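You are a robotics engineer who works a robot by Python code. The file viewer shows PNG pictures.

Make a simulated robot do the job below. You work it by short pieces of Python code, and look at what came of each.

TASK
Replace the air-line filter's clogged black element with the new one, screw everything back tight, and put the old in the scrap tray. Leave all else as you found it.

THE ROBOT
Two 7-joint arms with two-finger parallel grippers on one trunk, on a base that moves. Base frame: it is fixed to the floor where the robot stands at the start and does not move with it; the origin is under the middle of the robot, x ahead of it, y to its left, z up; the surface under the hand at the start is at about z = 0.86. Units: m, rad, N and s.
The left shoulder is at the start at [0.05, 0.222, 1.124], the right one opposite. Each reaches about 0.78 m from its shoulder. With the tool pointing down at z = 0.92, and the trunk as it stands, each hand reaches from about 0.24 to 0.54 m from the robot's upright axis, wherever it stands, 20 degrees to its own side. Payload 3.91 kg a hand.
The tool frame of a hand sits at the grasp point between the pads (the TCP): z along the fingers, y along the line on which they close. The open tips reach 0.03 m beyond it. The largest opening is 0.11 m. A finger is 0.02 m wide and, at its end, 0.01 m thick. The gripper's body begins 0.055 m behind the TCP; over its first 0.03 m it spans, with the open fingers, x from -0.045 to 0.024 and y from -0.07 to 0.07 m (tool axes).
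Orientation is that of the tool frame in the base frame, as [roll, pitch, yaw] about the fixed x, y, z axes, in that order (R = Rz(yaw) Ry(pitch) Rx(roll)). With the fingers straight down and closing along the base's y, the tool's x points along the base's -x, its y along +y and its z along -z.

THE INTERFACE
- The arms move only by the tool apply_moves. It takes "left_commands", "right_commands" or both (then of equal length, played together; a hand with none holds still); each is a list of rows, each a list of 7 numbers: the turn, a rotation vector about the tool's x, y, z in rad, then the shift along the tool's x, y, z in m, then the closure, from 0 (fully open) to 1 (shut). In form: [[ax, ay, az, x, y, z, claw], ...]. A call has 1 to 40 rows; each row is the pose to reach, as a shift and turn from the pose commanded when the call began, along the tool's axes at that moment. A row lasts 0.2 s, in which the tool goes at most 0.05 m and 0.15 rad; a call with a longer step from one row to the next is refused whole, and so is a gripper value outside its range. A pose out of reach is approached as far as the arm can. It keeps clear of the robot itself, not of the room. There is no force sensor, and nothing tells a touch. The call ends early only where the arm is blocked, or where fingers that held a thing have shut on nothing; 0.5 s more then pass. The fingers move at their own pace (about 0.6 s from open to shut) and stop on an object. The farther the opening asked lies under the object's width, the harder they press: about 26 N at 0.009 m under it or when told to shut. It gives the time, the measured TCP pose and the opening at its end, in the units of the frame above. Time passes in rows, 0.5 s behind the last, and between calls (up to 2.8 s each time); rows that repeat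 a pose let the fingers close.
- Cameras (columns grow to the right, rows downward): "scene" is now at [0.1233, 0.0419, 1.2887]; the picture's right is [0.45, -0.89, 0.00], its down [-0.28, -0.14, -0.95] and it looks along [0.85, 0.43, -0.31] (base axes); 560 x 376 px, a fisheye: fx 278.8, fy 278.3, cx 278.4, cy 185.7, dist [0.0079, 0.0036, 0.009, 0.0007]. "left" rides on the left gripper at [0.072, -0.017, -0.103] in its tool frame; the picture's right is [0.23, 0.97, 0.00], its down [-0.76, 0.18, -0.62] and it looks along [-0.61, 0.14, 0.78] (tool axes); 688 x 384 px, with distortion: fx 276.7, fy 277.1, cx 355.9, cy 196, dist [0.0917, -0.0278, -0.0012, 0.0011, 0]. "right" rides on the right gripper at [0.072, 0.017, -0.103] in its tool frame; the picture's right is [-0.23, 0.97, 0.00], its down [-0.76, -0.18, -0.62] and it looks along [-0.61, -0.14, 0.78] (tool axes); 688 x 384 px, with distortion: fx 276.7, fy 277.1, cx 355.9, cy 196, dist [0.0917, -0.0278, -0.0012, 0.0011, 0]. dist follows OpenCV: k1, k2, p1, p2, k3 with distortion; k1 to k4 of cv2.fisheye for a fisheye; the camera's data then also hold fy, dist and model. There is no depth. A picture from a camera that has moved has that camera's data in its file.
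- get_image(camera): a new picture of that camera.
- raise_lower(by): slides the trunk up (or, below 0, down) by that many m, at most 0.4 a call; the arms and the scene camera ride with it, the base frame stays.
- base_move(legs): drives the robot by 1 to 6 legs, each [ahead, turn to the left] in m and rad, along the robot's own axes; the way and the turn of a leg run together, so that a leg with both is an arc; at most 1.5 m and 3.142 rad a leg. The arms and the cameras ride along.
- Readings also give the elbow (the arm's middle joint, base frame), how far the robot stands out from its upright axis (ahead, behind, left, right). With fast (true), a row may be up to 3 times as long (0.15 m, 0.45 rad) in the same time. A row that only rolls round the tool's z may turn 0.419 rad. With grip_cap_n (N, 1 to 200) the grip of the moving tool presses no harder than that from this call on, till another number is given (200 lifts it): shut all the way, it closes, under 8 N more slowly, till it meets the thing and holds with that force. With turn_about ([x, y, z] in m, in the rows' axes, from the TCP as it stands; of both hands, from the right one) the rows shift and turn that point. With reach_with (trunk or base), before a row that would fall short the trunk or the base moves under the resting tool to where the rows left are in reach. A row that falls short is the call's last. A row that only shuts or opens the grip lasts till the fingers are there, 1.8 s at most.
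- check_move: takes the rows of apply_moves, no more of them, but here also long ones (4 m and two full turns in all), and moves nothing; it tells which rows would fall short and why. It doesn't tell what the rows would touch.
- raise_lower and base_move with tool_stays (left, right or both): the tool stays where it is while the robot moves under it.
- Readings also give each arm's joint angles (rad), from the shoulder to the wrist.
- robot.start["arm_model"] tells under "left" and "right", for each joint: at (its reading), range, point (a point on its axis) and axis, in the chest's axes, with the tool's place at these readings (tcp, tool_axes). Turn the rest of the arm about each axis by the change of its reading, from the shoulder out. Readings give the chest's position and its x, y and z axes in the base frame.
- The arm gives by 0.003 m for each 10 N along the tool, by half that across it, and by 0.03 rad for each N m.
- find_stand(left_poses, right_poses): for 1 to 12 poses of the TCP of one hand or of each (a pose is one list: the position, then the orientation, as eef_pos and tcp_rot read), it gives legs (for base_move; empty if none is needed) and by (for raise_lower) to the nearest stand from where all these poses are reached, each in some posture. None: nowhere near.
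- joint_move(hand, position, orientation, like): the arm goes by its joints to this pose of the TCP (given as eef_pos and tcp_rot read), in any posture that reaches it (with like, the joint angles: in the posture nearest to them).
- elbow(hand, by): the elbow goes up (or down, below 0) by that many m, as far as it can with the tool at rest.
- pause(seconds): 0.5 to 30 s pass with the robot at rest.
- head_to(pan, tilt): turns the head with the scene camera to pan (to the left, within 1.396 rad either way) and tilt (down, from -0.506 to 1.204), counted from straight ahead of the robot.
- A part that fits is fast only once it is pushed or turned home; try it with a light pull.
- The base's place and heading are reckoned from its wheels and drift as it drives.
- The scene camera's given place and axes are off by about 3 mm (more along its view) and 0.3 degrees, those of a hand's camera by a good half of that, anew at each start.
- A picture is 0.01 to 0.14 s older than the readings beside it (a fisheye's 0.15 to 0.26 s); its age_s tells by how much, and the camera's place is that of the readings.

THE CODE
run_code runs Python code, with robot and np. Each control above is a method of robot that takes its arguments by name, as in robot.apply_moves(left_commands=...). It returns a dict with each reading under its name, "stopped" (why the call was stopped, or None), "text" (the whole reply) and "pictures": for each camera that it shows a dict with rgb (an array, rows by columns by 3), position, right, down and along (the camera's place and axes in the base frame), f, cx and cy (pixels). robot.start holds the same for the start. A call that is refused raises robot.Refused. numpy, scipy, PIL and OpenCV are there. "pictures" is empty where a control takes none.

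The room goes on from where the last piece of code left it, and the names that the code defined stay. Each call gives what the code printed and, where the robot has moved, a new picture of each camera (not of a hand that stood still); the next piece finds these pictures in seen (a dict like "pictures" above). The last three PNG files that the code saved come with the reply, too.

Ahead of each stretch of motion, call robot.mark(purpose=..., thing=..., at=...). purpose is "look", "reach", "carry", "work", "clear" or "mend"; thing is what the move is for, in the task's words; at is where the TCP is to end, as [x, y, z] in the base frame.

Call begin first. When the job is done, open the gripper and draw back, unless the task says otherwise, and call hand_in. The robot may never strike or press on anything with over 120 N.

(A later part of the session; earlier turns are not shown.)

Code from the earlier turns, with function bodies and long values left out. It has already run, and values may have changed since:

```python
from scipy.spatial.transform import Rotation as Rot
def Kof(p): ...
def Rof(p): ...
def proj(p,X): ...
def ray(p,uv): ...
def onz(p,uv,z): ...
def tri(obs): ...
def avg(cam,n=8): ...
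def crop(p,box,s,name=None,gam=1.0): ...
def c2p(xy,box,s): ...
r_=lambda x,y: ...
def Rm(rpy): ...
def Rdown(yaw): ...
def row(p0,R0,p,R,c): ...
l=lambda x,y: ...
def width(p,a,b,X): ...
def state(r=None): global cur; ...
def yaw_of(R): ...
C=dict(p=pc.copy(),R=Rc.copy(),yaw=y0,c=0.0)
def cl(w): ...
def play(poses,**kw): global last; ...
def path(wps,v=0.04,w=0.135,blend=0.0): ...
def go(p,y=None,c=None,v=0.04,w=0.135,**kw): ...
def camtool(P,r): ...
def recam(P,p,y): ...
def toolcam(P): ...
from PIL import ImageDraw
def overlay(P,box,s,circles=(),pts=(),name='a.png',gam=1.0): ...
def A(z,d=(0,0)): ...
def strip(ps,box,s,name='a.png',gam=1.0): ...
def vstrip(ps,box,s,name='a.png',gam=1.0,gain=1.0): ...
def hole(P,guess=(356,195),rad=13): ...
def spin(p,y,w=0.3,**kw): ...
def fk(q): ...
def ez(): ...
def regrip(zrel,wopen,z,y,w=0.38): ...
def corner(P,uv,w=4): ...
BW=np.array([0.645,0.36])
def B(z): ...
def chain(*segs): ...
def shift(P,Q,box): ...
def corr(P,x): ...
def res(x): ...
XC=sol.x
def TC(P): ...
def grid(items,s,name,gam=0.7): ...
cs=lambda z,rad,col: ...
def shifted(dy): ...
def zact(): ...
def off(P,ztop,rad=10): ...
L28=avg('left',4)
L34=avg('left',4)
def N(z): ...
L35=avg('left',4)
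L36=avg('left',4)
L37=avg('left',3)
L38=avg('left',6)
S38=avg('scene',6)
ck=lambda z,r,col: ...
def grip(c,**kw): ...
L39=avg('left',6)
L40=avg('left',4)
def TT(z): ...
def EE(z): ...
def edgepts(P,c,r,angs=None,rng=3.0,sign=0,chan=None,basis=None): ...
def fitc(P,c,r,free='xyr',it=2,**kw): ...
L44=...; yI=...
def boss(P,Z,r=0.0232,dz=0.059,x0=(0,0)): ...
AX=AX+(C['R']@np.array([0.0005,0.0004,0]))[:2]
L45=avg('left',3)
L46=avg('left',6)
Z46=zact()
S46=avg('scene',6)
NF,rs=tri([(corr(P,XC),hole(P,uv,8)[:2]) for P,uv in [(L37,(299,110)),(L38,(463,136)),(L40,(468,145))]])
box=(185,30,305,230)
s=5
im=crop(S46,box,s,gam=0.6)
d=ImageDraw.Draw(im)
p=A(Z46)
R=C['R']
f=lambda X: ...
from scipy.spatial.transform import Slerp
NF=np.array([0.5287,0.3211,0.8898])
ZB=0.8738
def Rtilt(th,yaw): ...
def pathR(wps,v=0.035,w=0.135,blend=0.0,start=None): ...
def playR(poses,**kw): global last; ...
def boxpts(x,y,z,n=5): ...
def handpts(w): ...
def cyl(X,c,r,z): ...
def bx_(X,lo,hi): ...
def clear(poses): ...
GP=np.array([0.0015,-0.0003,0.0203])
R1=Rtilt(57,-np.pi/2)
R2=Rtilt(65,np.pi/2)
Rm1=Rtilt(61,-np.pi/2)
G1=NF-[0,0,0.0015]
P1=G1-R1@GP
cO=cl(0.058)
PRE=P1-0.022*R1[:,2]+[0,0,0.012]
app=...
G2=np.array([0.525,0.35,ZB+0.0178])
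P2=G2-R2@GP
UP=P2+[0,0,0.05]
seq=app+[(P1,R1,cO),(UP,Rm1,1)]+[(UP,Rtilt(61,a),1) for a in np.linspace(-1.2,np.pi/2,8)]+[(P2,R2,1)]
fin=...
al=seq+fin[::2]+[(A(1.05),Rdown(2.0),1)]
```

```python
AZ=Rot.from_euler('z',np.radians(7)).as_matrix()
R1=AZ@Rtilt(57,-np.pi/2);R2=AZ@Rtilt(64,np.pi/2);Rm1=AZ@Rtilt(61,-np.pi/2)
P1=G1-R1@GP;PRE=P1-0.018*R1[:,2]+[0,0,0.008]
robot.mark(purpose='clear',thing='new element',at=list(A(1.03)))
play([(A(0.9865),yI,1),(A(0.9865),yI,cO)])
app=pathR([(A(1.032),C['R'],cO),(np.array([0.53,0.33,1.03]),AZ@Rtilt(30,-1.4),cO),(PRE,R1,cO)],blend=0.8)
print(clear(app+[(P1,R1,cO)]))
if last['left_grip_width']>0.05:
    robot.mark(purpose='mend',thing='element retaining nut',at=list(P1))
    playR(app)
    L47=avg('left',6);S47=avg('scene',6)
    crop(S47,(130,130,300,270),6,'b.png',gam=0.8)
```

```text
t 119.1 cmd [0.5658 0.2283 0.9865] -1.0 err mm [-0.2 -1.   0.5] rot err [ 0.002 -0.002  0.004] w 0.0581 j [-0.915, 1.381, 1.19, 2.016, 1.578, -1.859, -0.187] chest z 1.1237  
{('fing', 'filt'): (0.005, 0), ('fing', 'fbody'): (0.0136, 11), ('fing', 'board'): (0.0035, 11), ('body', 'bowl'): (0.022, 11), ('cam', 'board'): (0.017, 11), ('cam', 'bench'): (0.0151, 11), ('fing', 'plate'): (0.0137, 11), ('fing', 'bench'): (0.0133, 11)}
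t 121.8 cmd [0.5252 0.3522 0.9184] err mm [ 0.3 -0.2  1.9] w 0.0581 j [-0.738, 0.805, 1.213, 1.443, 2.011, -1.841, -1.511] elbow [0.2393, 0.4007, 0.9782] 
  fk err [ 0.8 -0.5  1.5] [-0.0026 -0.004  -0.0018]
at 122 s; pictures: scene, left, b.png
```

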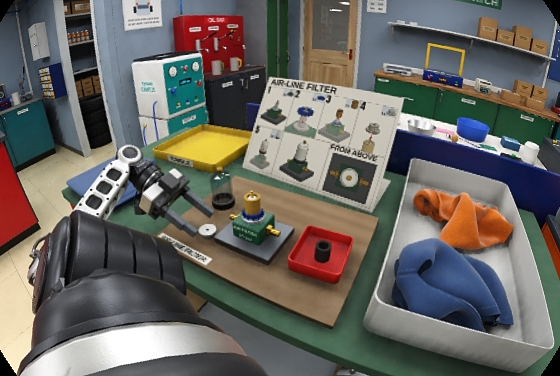

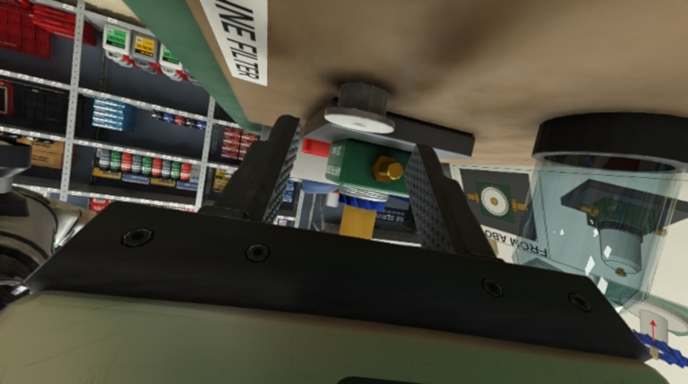

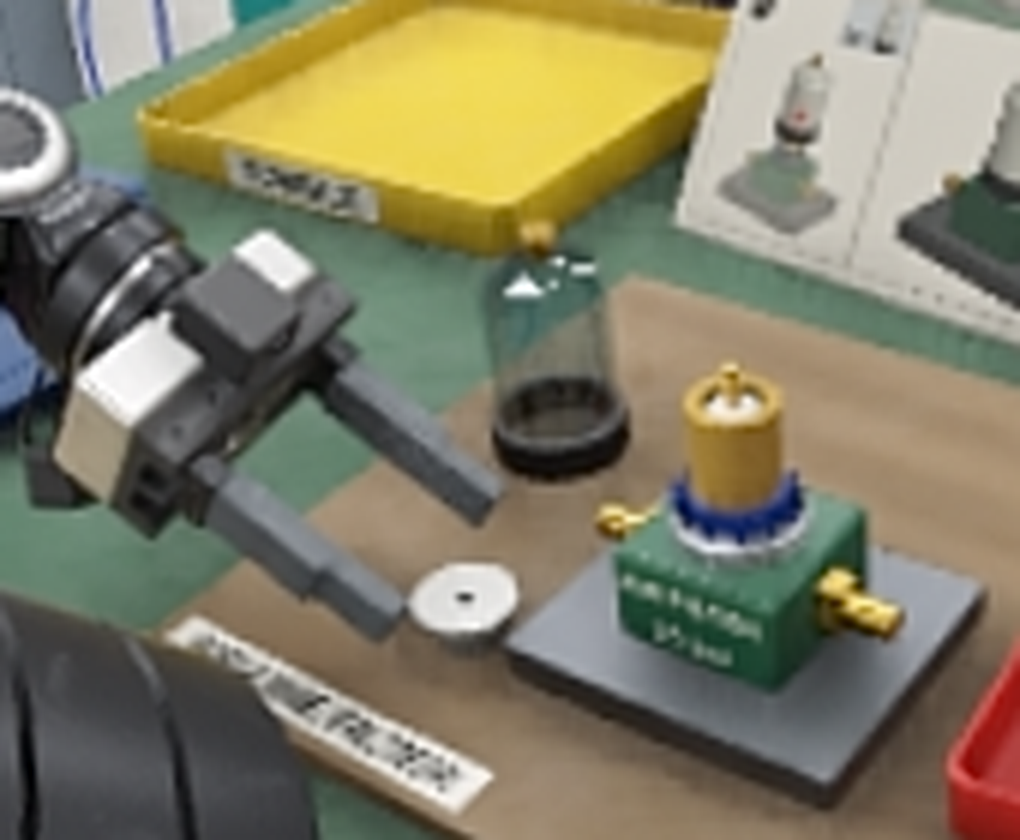

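```python
def pact():
    pf,Rf=fk(last['left_joint angles']);pf=pf-[0.0007,0.0002,0]
    return (2*pf+np.array(last['left_eef_pos']))/3,Rot.from_matrix([Rf,Rm(last['left_tcp_rot'])]).mean().as_matrix()
def WC(P,p,R):
    Q=TC(P);Q['position']=p+R@Q['position'];A_=Rof(Q)@R.T;Q['right'],Q['down'],Q['along']=A_;return Q
p47,R47=pact();W47=WC(L47,p47,R47)
overlay(W47,(300,60,420,160),9,[(NF,.0195,'red'),(NF,.003,'red'),(NF-[0,0,.016],.013,'cyan')],gam=0.7)
tips=lambda p,R,w,z=0.028:[p+R@[x,s*y,z] for x in(-.0095,.0095) for y in(w/2,) for s in(-1,1)]
dS=np.array([-0.001,0.0013,-0.0027])
overlay(S47,(170,195,230,250),16,[(NF+dS,.0195,'red'),(NF+dS,.003,'red')],pts=tips(p47+dS*[1,1,0],R47,.058),name='b.png')
```

```text
at 122 s; pictures: a.png, b.png
```

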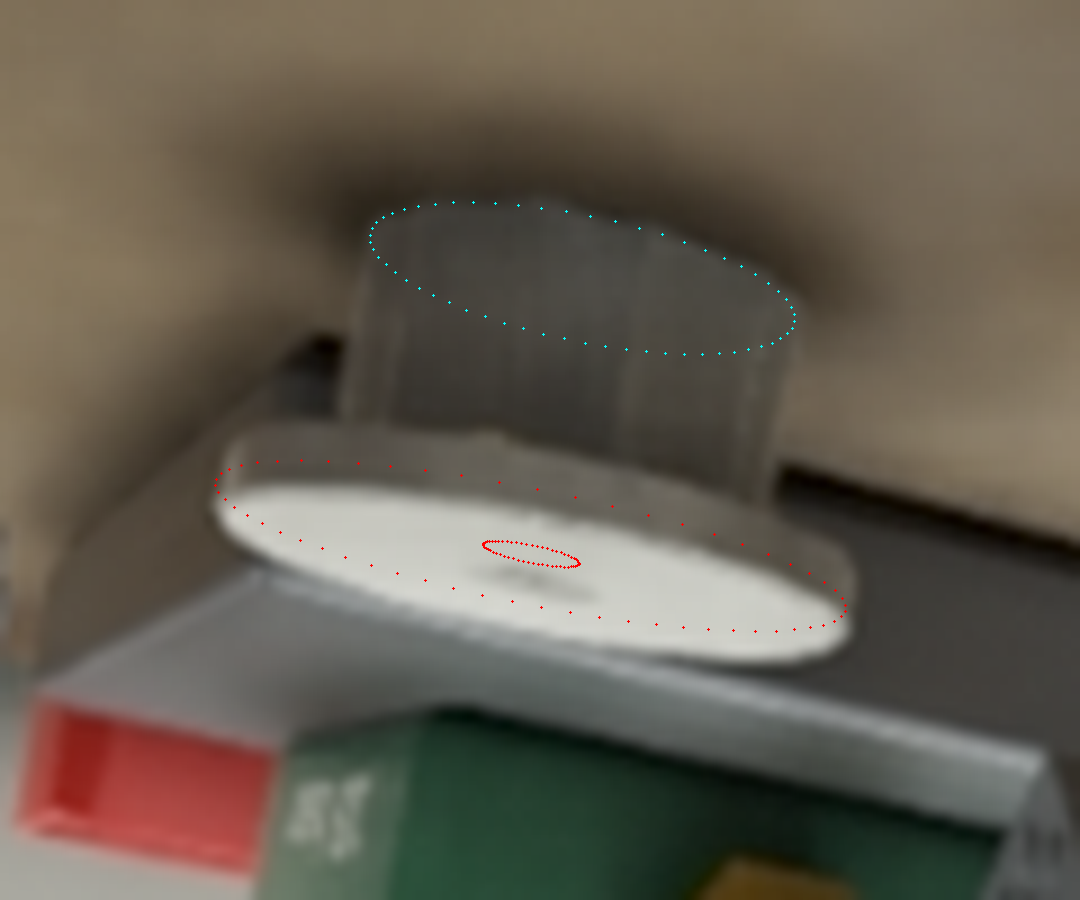

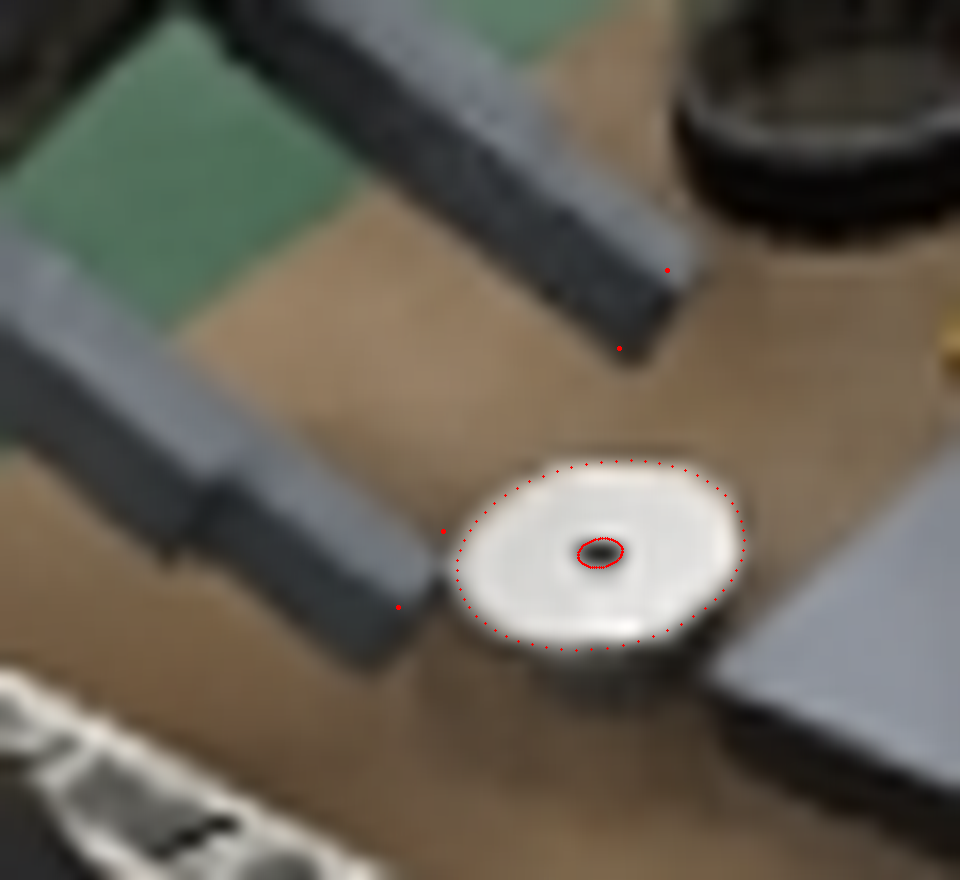

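```python
P1=G1+np.array([-0.0002,0.0018,0.0004])-R1@GP
playR([(PRE*0.45+P1*0.55+[0,0,0.001],R1,cO),(PRE*0.1+P1*0.9,R1,cO),(P1,R1,cO)])
L48=avg('left',6);S48=avg('scene',6)
overlay(TC(L48),(260,80,450,200),6,pts=[GP,GP+[0,.02,0],GP-[0,.02,0]],gam=0.7)
crop(S48,(170,195,230,250),16,'b.png')
```

```text
t 122.7 cmd [0.5268 0.339  0.901 ] err mm [-1.9 -0.3  0.3] w 0.0581 j [-0.716, 0.775, 1.159, 1.47, 1.983, -1.801, -1.522] elbow [0.2365, 0.4006, 0.969] 
  fk err [-0.2  0.9  0.5] [ 0.0007 -0.0017  0.0003]
at 123 s; pictures: scene, left, a.png, b.png
```

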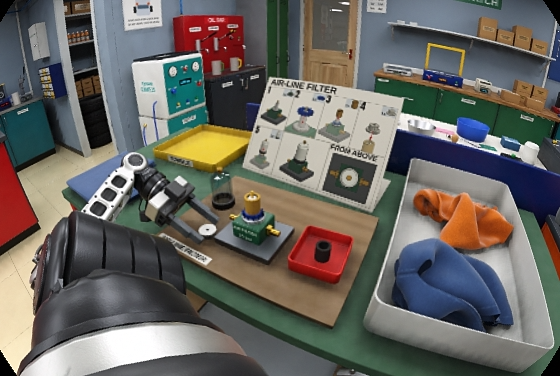

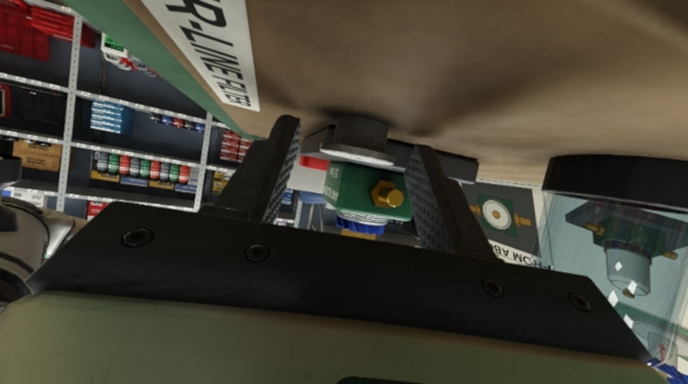

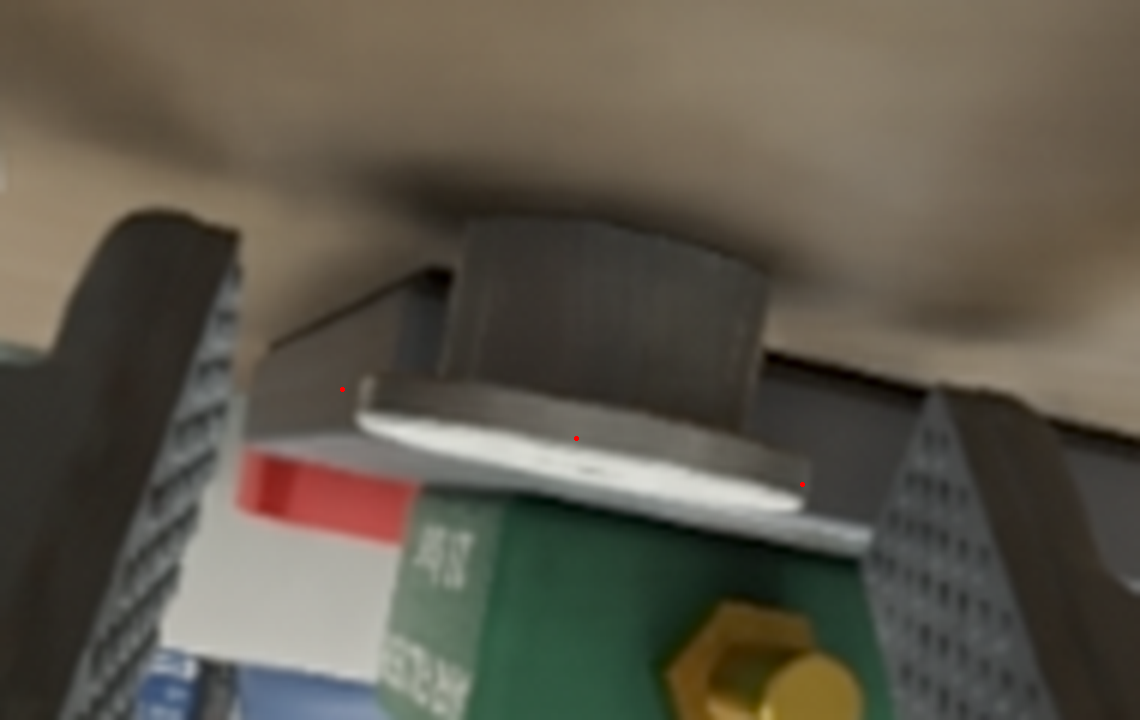

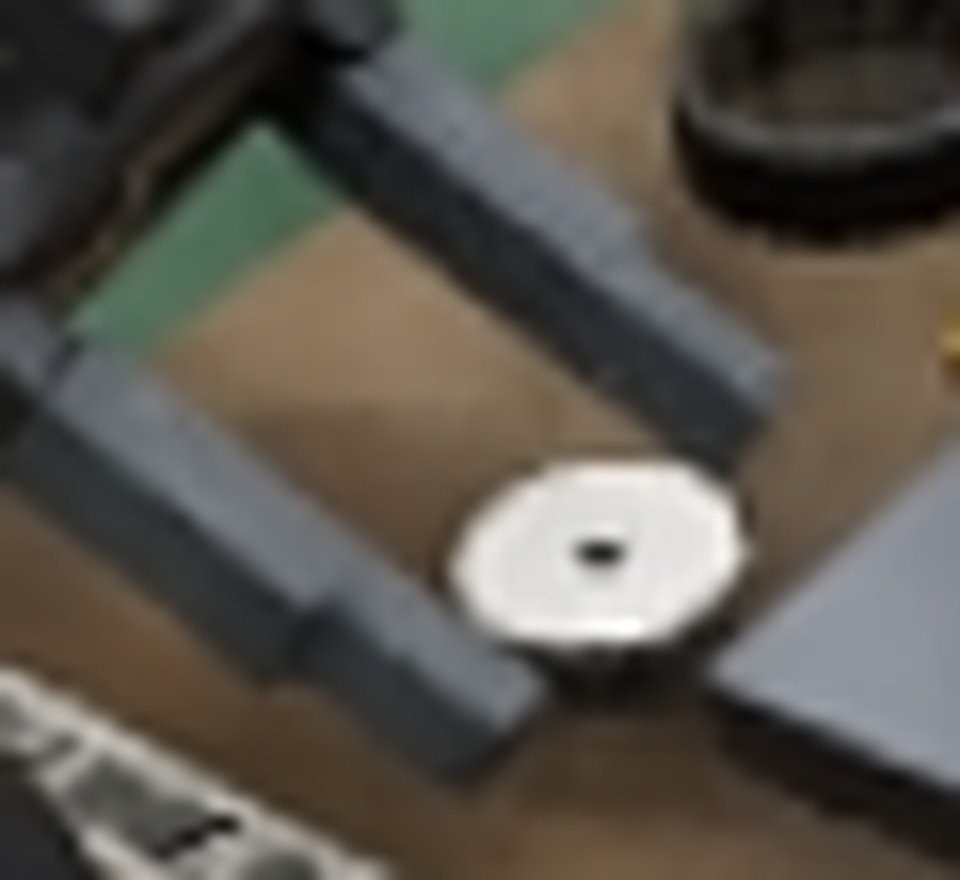

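```python
P1=P1+AZ@np.array([0.0005,-0.0015,0])
playR([(P1,R1,cO),(P1,R1,1.0)],grip_cap_n=14)
L49=avg('left',4)
G2=np.array([0.522,0.35,ZB+0.0185]);P2=G2-R2@GP;UP=P2+[0,0,0.05]
if 0.034<last['left_grip_width']<0.042:
    playR([(P1+[0,0,0.006],R1,1.0)]+pathR([(P1+[0,0.005,0.03],R1,1.0),(UP,Rm1,1.0)],v=0.02,blend=0.7,start=(P1+[0,0,0.006],R1,1.0)))
L50=avg('left',4);S50=avg('scene',4)
strip([L49,L50],(290,90,420,200),5.5,gam=0.7)
crop(S50,(150,170,230,250),12,'b.png')
```

```text
t 124.2 cmd [0.5275 0.3376 0.901 ] err mm [ 0.3 -1.3 -0. ] w 0.0367 j [-0.71, 0.778, 1.152, 1.471, 1.983, -1.796, -1.518] elbow [0.2413, 0.3993, 0.9705] 
  fk err [1.2 0.2 0.6] [-0.0008 -0.002   0.0002]
t 125.7 cmd [0.5194 0.3687 0.9499] err mm [-0.3 -1.  -0.2] w 0.0367 j [-0.817, 0.841, 1.292, 1.386, 2.133, -1.881, -1.511] elbow [0.2348, 0.4142, 0.9944] 
  fk err [-0.1 -0.7  0.5] [ 0.0001 -0.0037  0.0003]
at 126 s; pictures: scene, left, a.png, b.png
```

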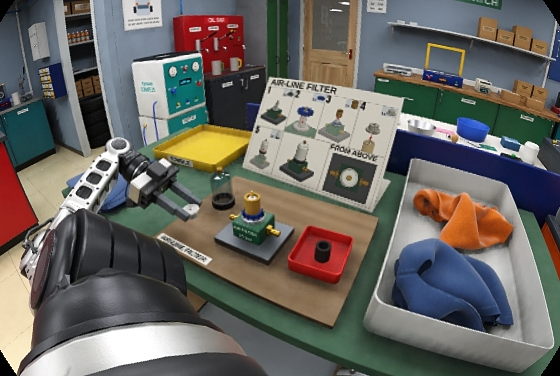

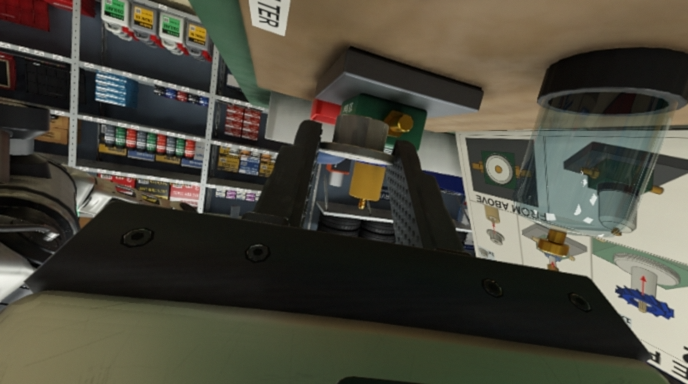

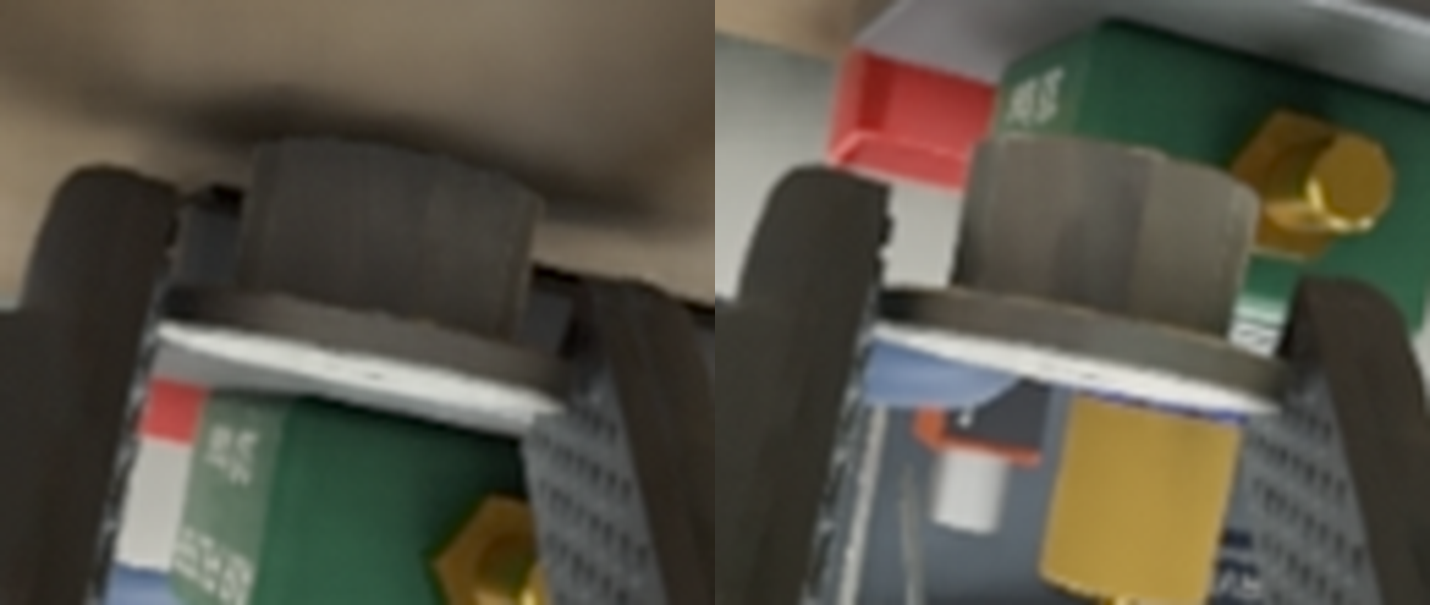

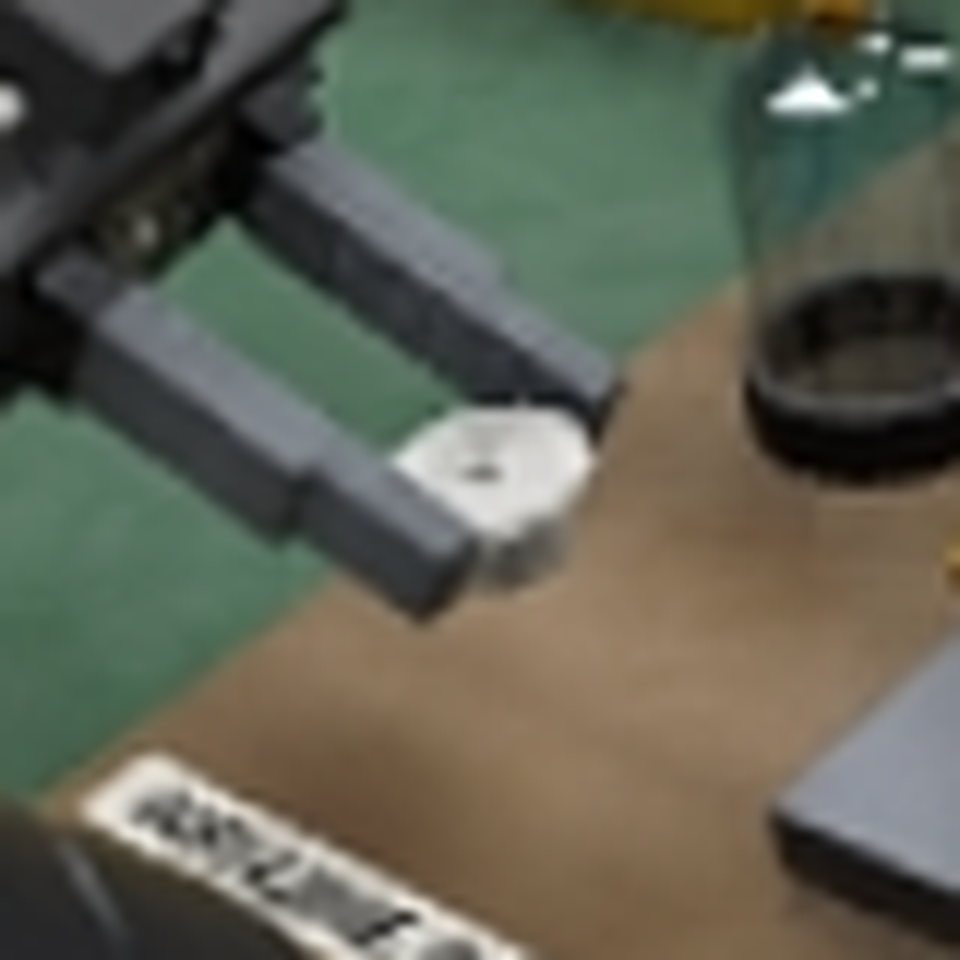

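```python
sp=np.r_[0.5,np.ones(10),0.5];aa=-np.pi/2+np.pi*np.cumsum(sp)/sp.sum()
rows=[(UP,AZ@Rtilt(61,a),1.0) for a in aa]
rows+=pathR([(P2+[0,0,0.006],R2,1.0)],v=0.02,start=rows[-1])
print(clear(rows+[(P2-[0,0,0.003],R2,1.0)]))
playR(rows)
L51=avg('left',4);S51=avg('scene',6)
strip([L50,L51],(290,90,420,200),5.5,gam=0.7)
crop(S51,(150,180,230,260),12,'b.png')
```

```text
{('body', 'board'): (0.0067, 16), ('fing', 'board'): (0.0029, 16), ('fing', 'bench'): (0.0127, 16), ('body', 'bench'): (0.0165, 16)}
t 129.2 cmd [0.5194 0.3687 0.9059] err mm [-1.2 -0.6  0.7] w 0.0367 j [-0.85, 0.841, 1.141, 1.293, 2.196, -1.805, 1.468] elbow [0.2384, 0.4159, 0.9951] 
  fk err [-0.6 -0.5 -0.1] [ 0.0018  0.0045 -0.001 ]
at 129 s; pictures: scene, left, a.png, b.png
```

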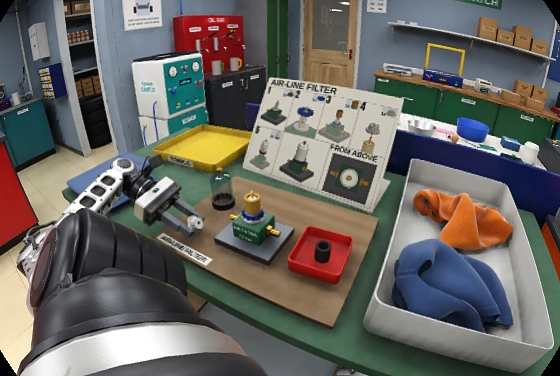

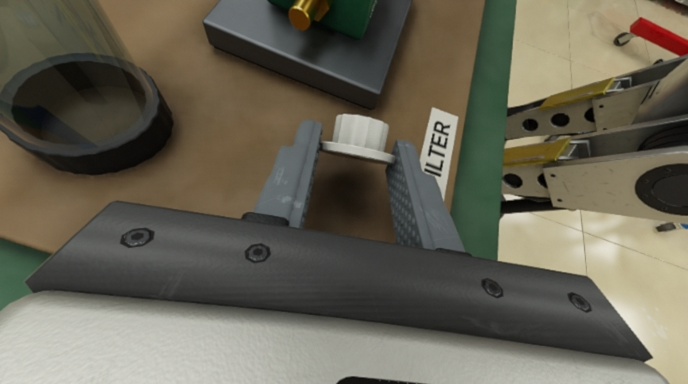

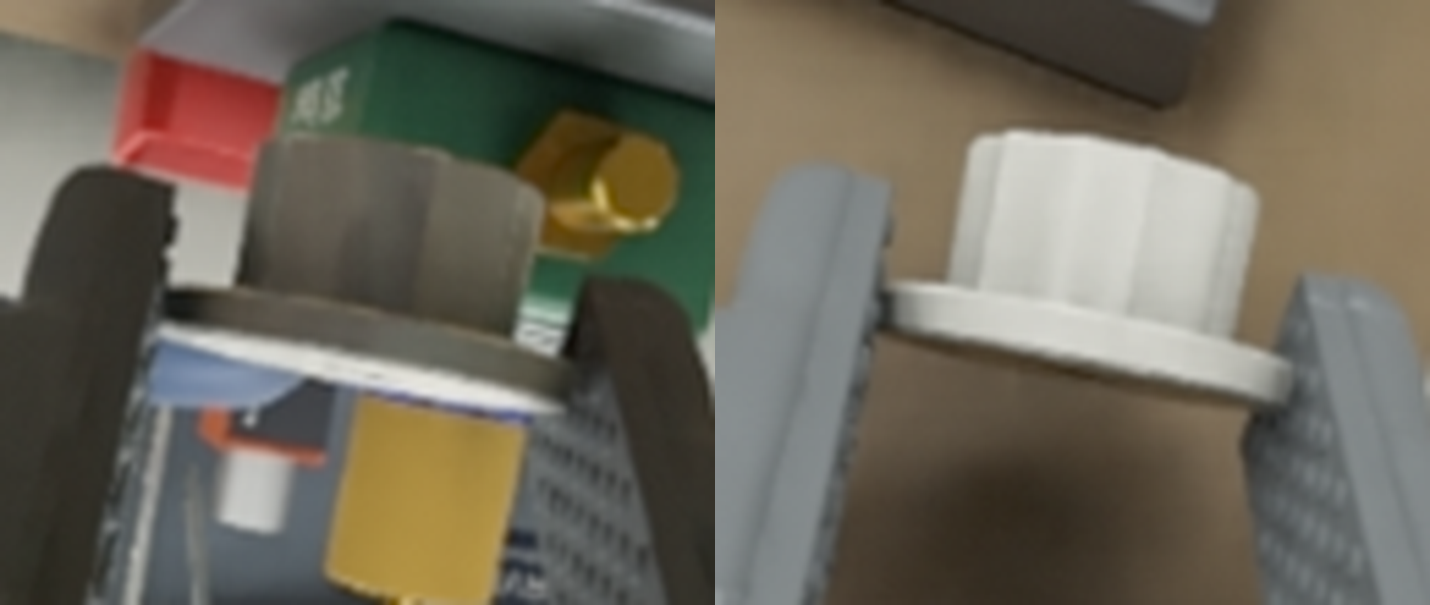

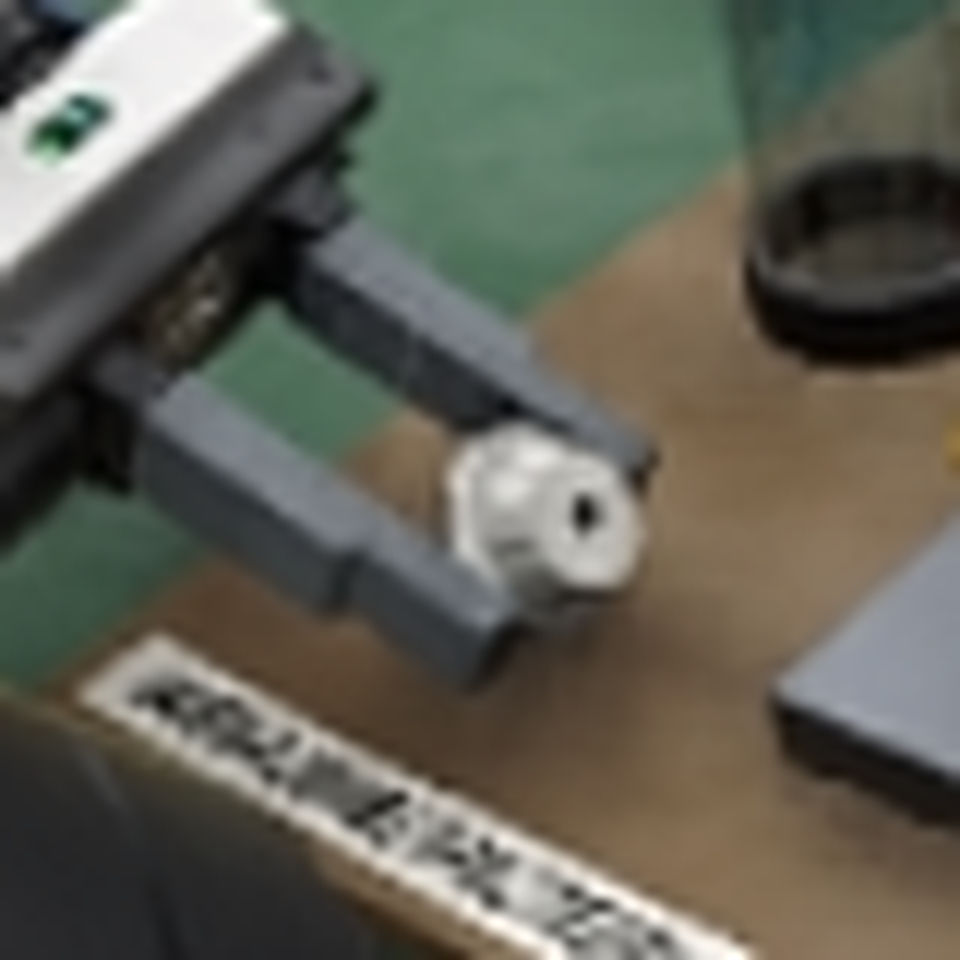

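```python
def Q2(dy,z): return np.r_[(P2+AZ@[0,dy,0])[:2],z]
playR([(Q2(0,0.902),R2,1),(Q2(0,0.899),R2,1),(Q2(0.001,0.8975),R2,1),(Q2(0.003,0.8962),R2,1),(Q2(0.005,0.8952),R2,1)],grip_cap_n=5)
L52=avg('left',4);S52=avg('scene',6)
strip([L51,L52],(290,90,420,200),5.5,gam=0.7)
strip([S51,S52],(170,200,220,250),14,'b.png')
```

```text
t 130.4 cmd [0.5188 0.3737 0.8952] err mm [ 0.1 -1.   1.5] w 0.0372 j [-0.836, 0.846, 1.117, 1.253, 2.183, -1.81, 1.431] elbow [0.2409, 0.414, 0.9936] 
  fk err [ 0.1 -0.6  0.6] [ 0.0047  0.0034 -0.0007]
at 130 s; pictures: scene, left, a.png, b.png
```

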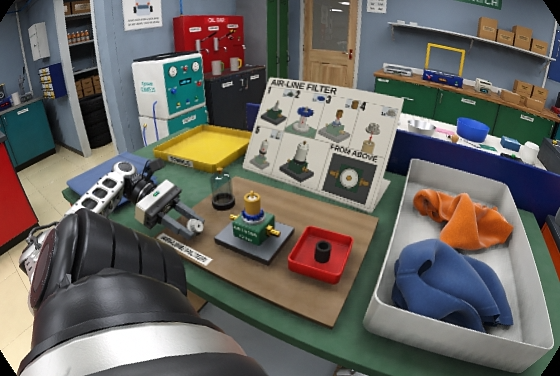

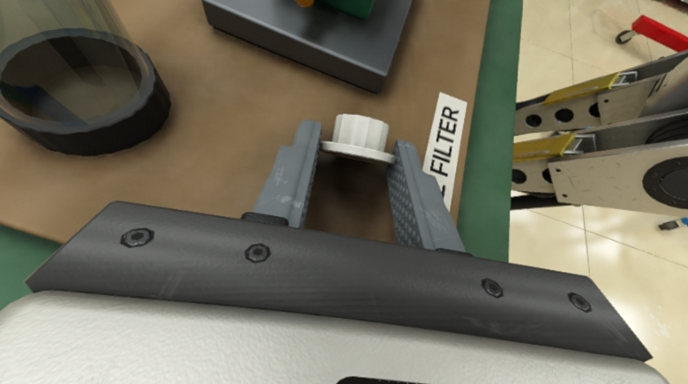

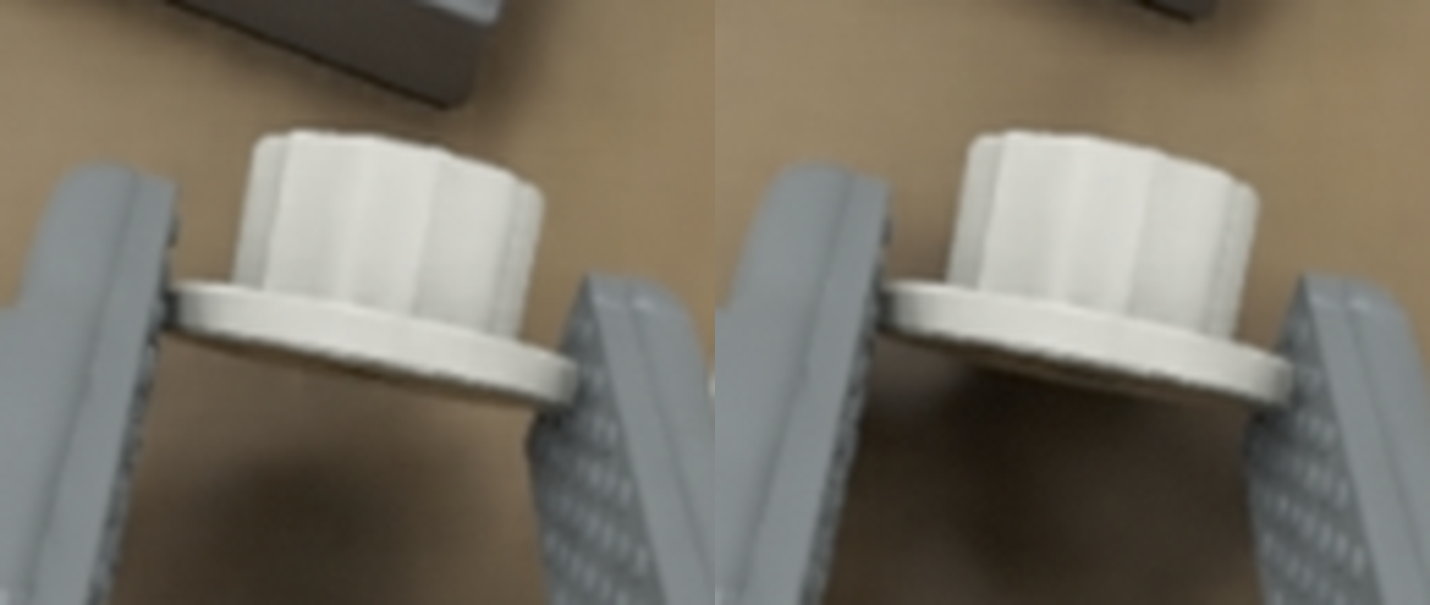

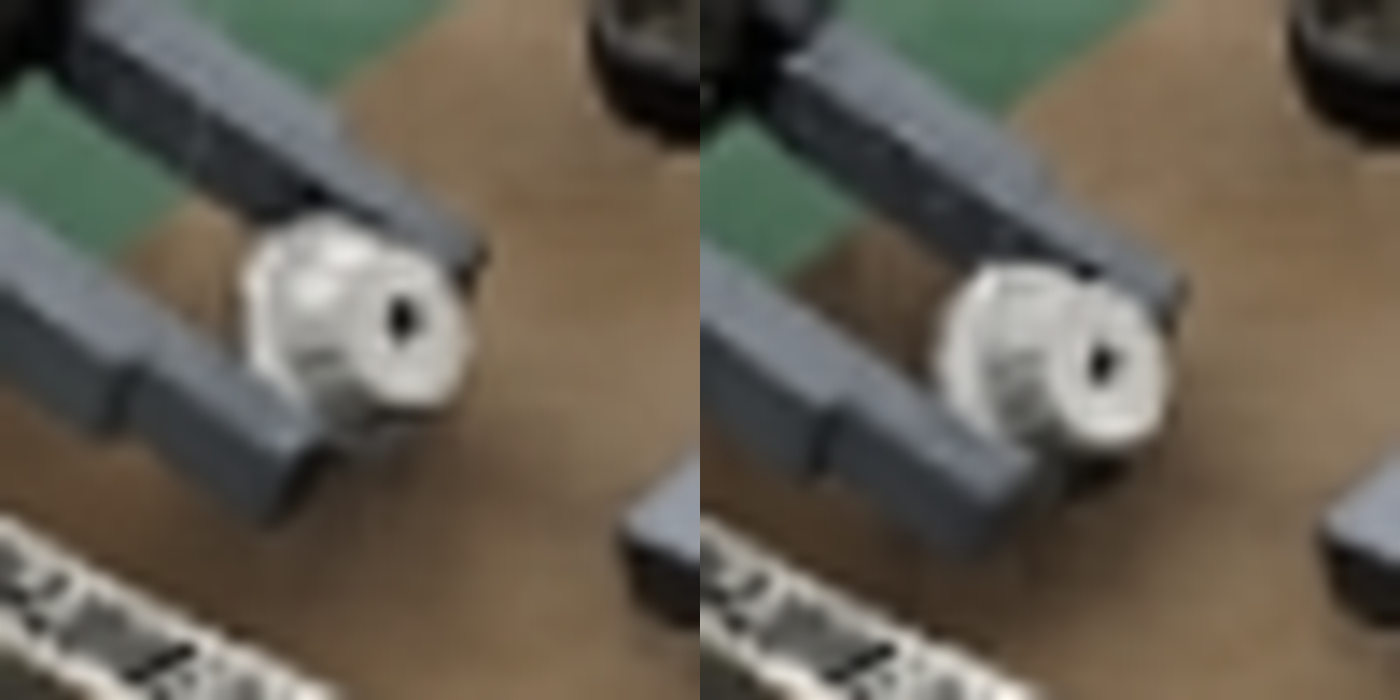

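```python
playR([(Q2(0.0065,0.8935),R2,1),(Q2(0.009,0.8922),R2,1)])
L53=avg('left',4);S53=avg('scene',6)
strip([L52,L53],(290,90,420,200),5.5,gam=0.7)
strip([S52,S53],(170,200,220,250),14,'b.png')
print(shift(L52,L53,(340,50,400,100)))
```

```text
t 131.1 cmd [0.5183 0.3777 0.8922] err mm [-0.1 -0.2  1.8] w 0.0372 j [-0.829, 0.852, 1.112, 1.222, 2.183, -1.824, 1.41] elbow [0.2389, 0.4117, 0.9975] 
  fk err [0.1 0.1 1.4] [-0.0012  0.0003 -0.0015]
(array([ 1.0795, -8.7367], dtype=float32), 0.994)
at 131 s; pictures: scene, left, a.png, b.png
```

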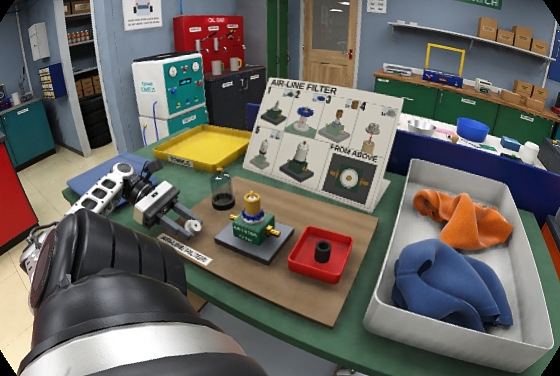

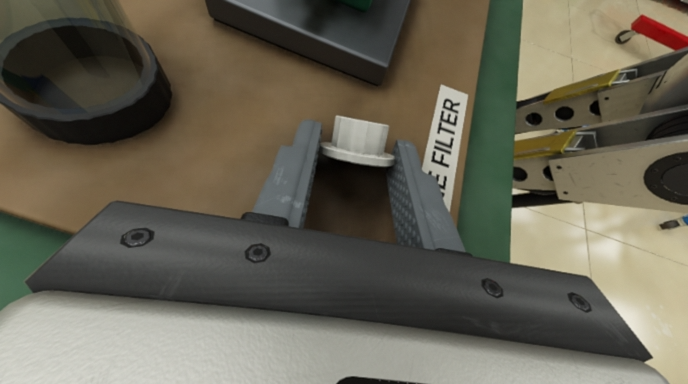

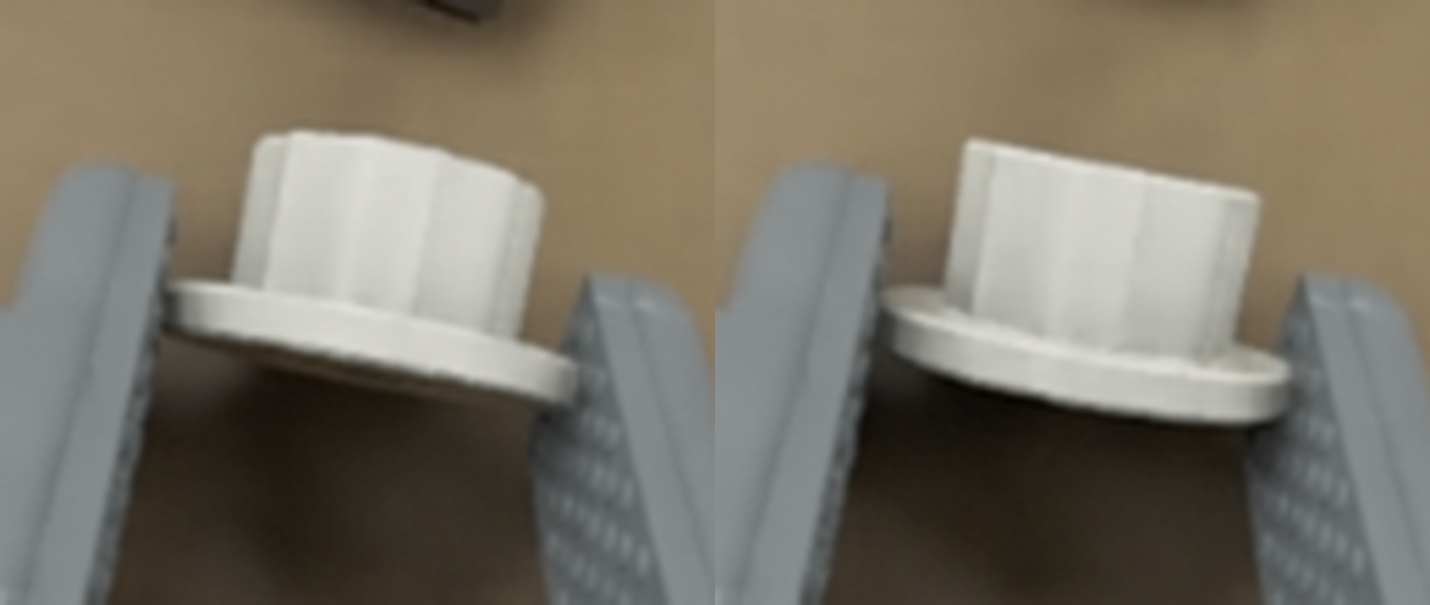

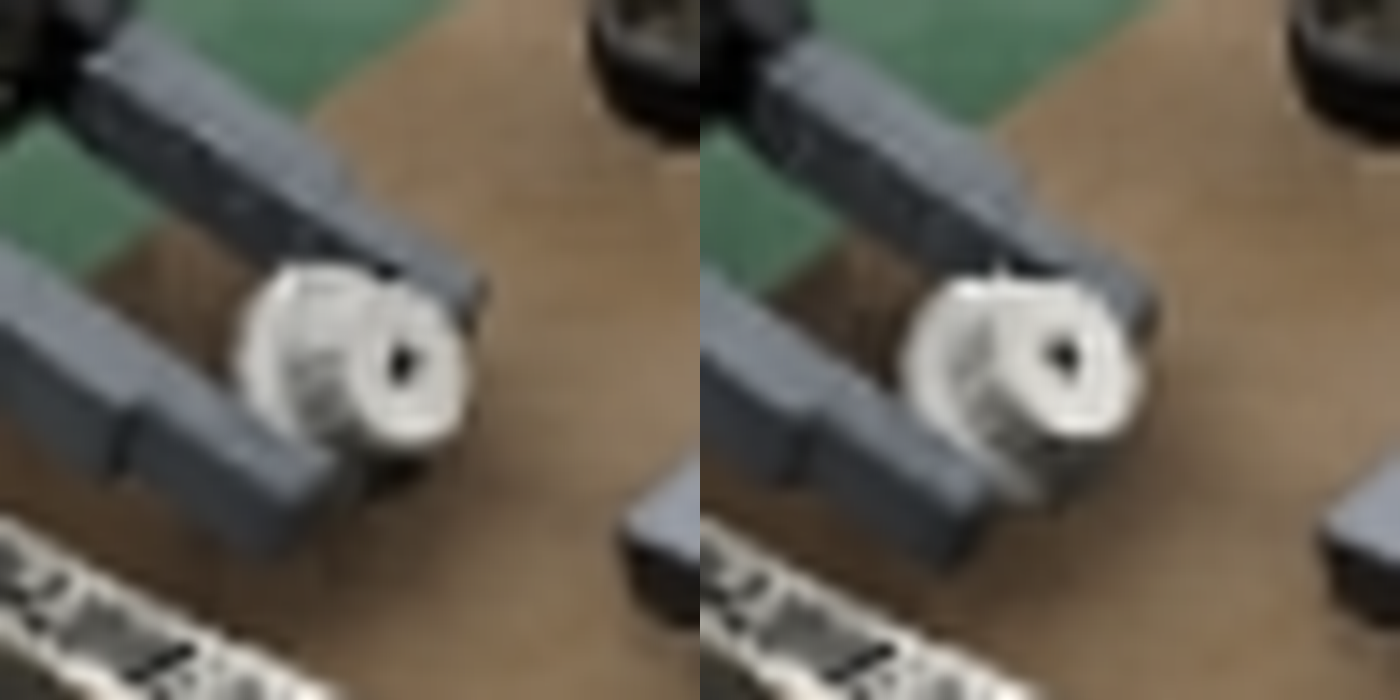

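```python
playR([(C['p'].copy(),R2,cl(0.056))],grip_cap_n=200)
L54=avg('left',4);S54=avg('scene',6)
strip([L53,L54],(280,90,430,230),4.5,gam=0.7)
strip([S53,S54],(165,200,215,250),14,'b.png')
```

```text
t 131.7 cmd [0.5183 0.3777 0.8922] err mm [-0.7  0.1  2.3] w 0.0561 j [-0.826, 0.857, 1.108, 1.215, 2.185, -1.826, 1.407] elbow [0.2429, 0.4116, 0.9945] 
  fk err [1.1 0.2 1.5] [-0.003  -0.0001 -0.0038]
at 132 s; pictures: scene, left, a.png, b.png
```

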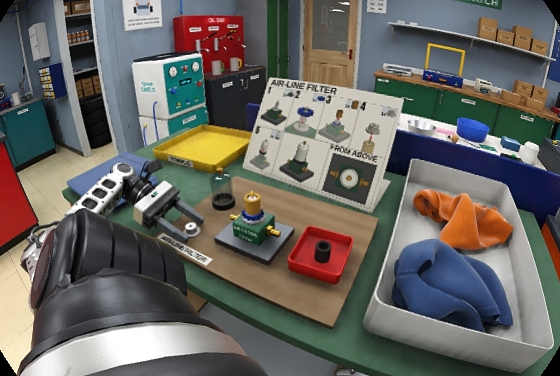

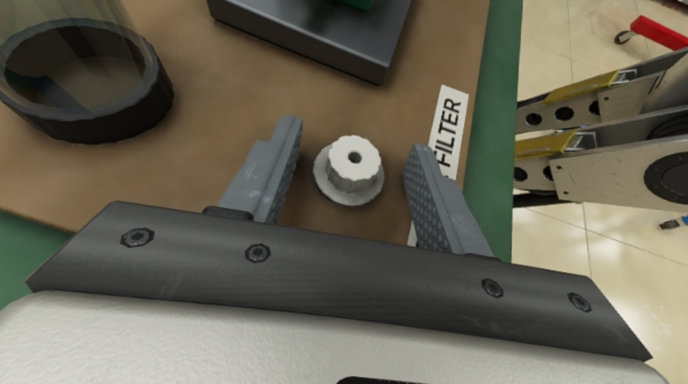

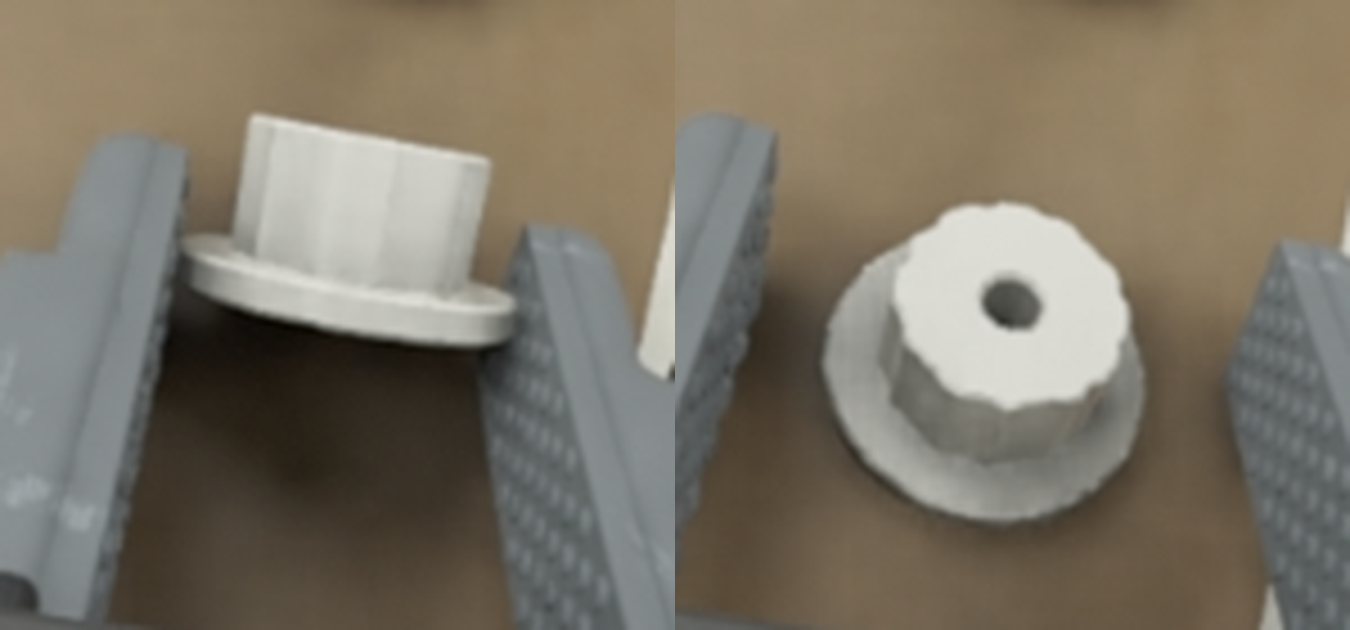

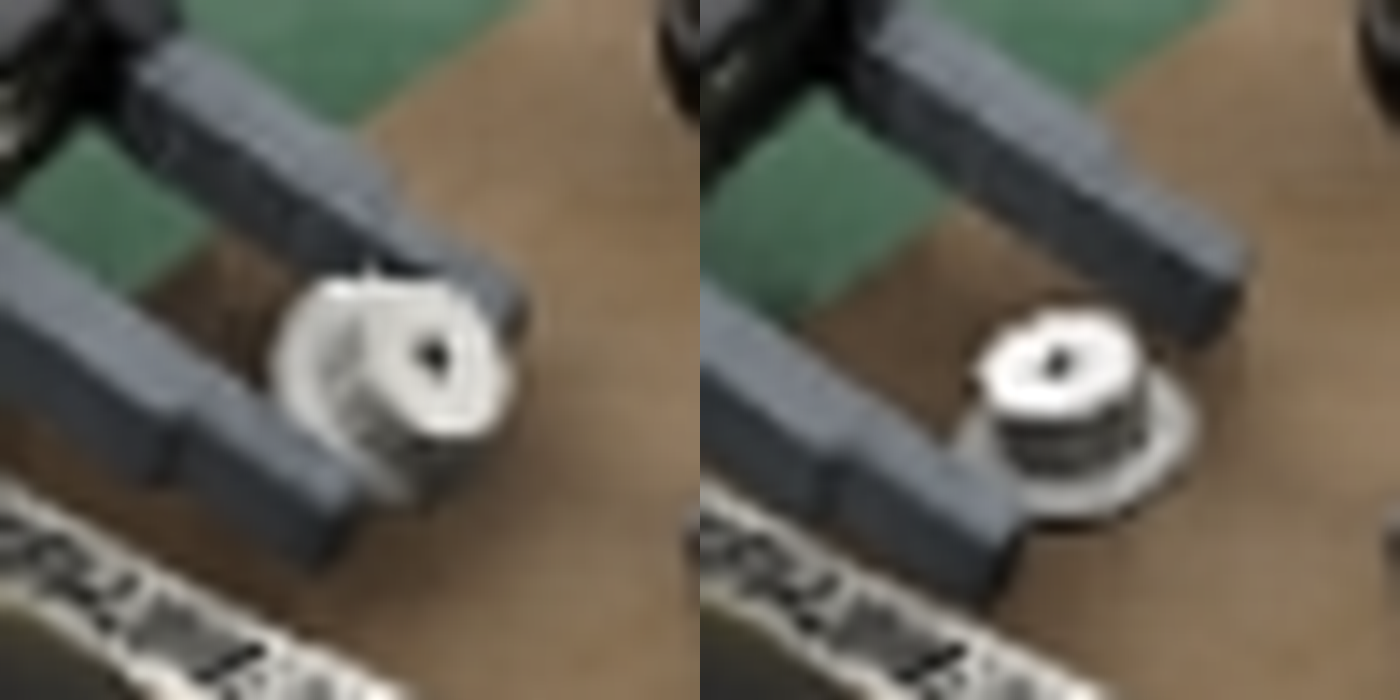

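```python
a_=onz(S54,c2p((358,362),(165,200),14),0.8871)-dS
p54,R54=pact();b_=onz(WC(L54,p54+R54[:,2]*0.0035,R54),hole(L54,(354,157),9)[:2],0.8875)
print(a_,b_);NP=((a_+b_)/2)[:2]
yN=1.2;c=cl(0.056);c2=cl(0.046)
rows=pathR([(C['p']+[0,-0.001,0.014],AZ@Rtilt(58,1.57),c),(N(0.924)+[0,0.008,0],Rtilt(28,1.5),c),(N(0.922),Rdown(yN),c2)],blend=0.8)
print(len(rows),clear(rows+[(N(0.906),Rdown(yN),c2)]))
chk=robot.check_move(left_commands=[row(C['p'],C['R'],p,R,float(c)) for p,R,c in rows+[(N(0.906),Rdown(yN),1),(N(1.0),Rdown(1.4),1),(A(1.045),Rdown(2.0),1),(A(1.015),Rdown(2.0),1),(A(1.015),Rdown(0),1),(A(1.015),Rdown(-2),1),(A(1.015),Rdown(-3.55),1)]])['text'];print(chk)
if 'every row' in chk:
    robot.mark(purpose='reach',thing='element retaining nut',at=list(N(0.906)))
    playR(rows);C['yaw']=yN
    L55=avg('left',6);d=off(L55,0.8900)
    crop(L55,(280,80,430,210),6,'a.png')
```

```text
[0.5217 0.3635 0.8898] [0.5216 0.3604 0.8875]
11 {('body', 'board'): (0.0156, 0), ('body', 'bench'): (0.0251, 0), ('fing', 'board'): (0.0055, 0), ('fing', 'bench'): (0.0153, 0), ('body', 'bowl'): (0.0154, 11)}
left hand would fall short: row 17, 18 (row 17: joint 1, 7 at its end (1 is at the shoulder); short by 0.002 m and 1.955 rad; another posture of the arm reaches the last pose; with reach_with the robot looks for a place from which the rows are in reach)
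at 132 s; pictures: scene
```

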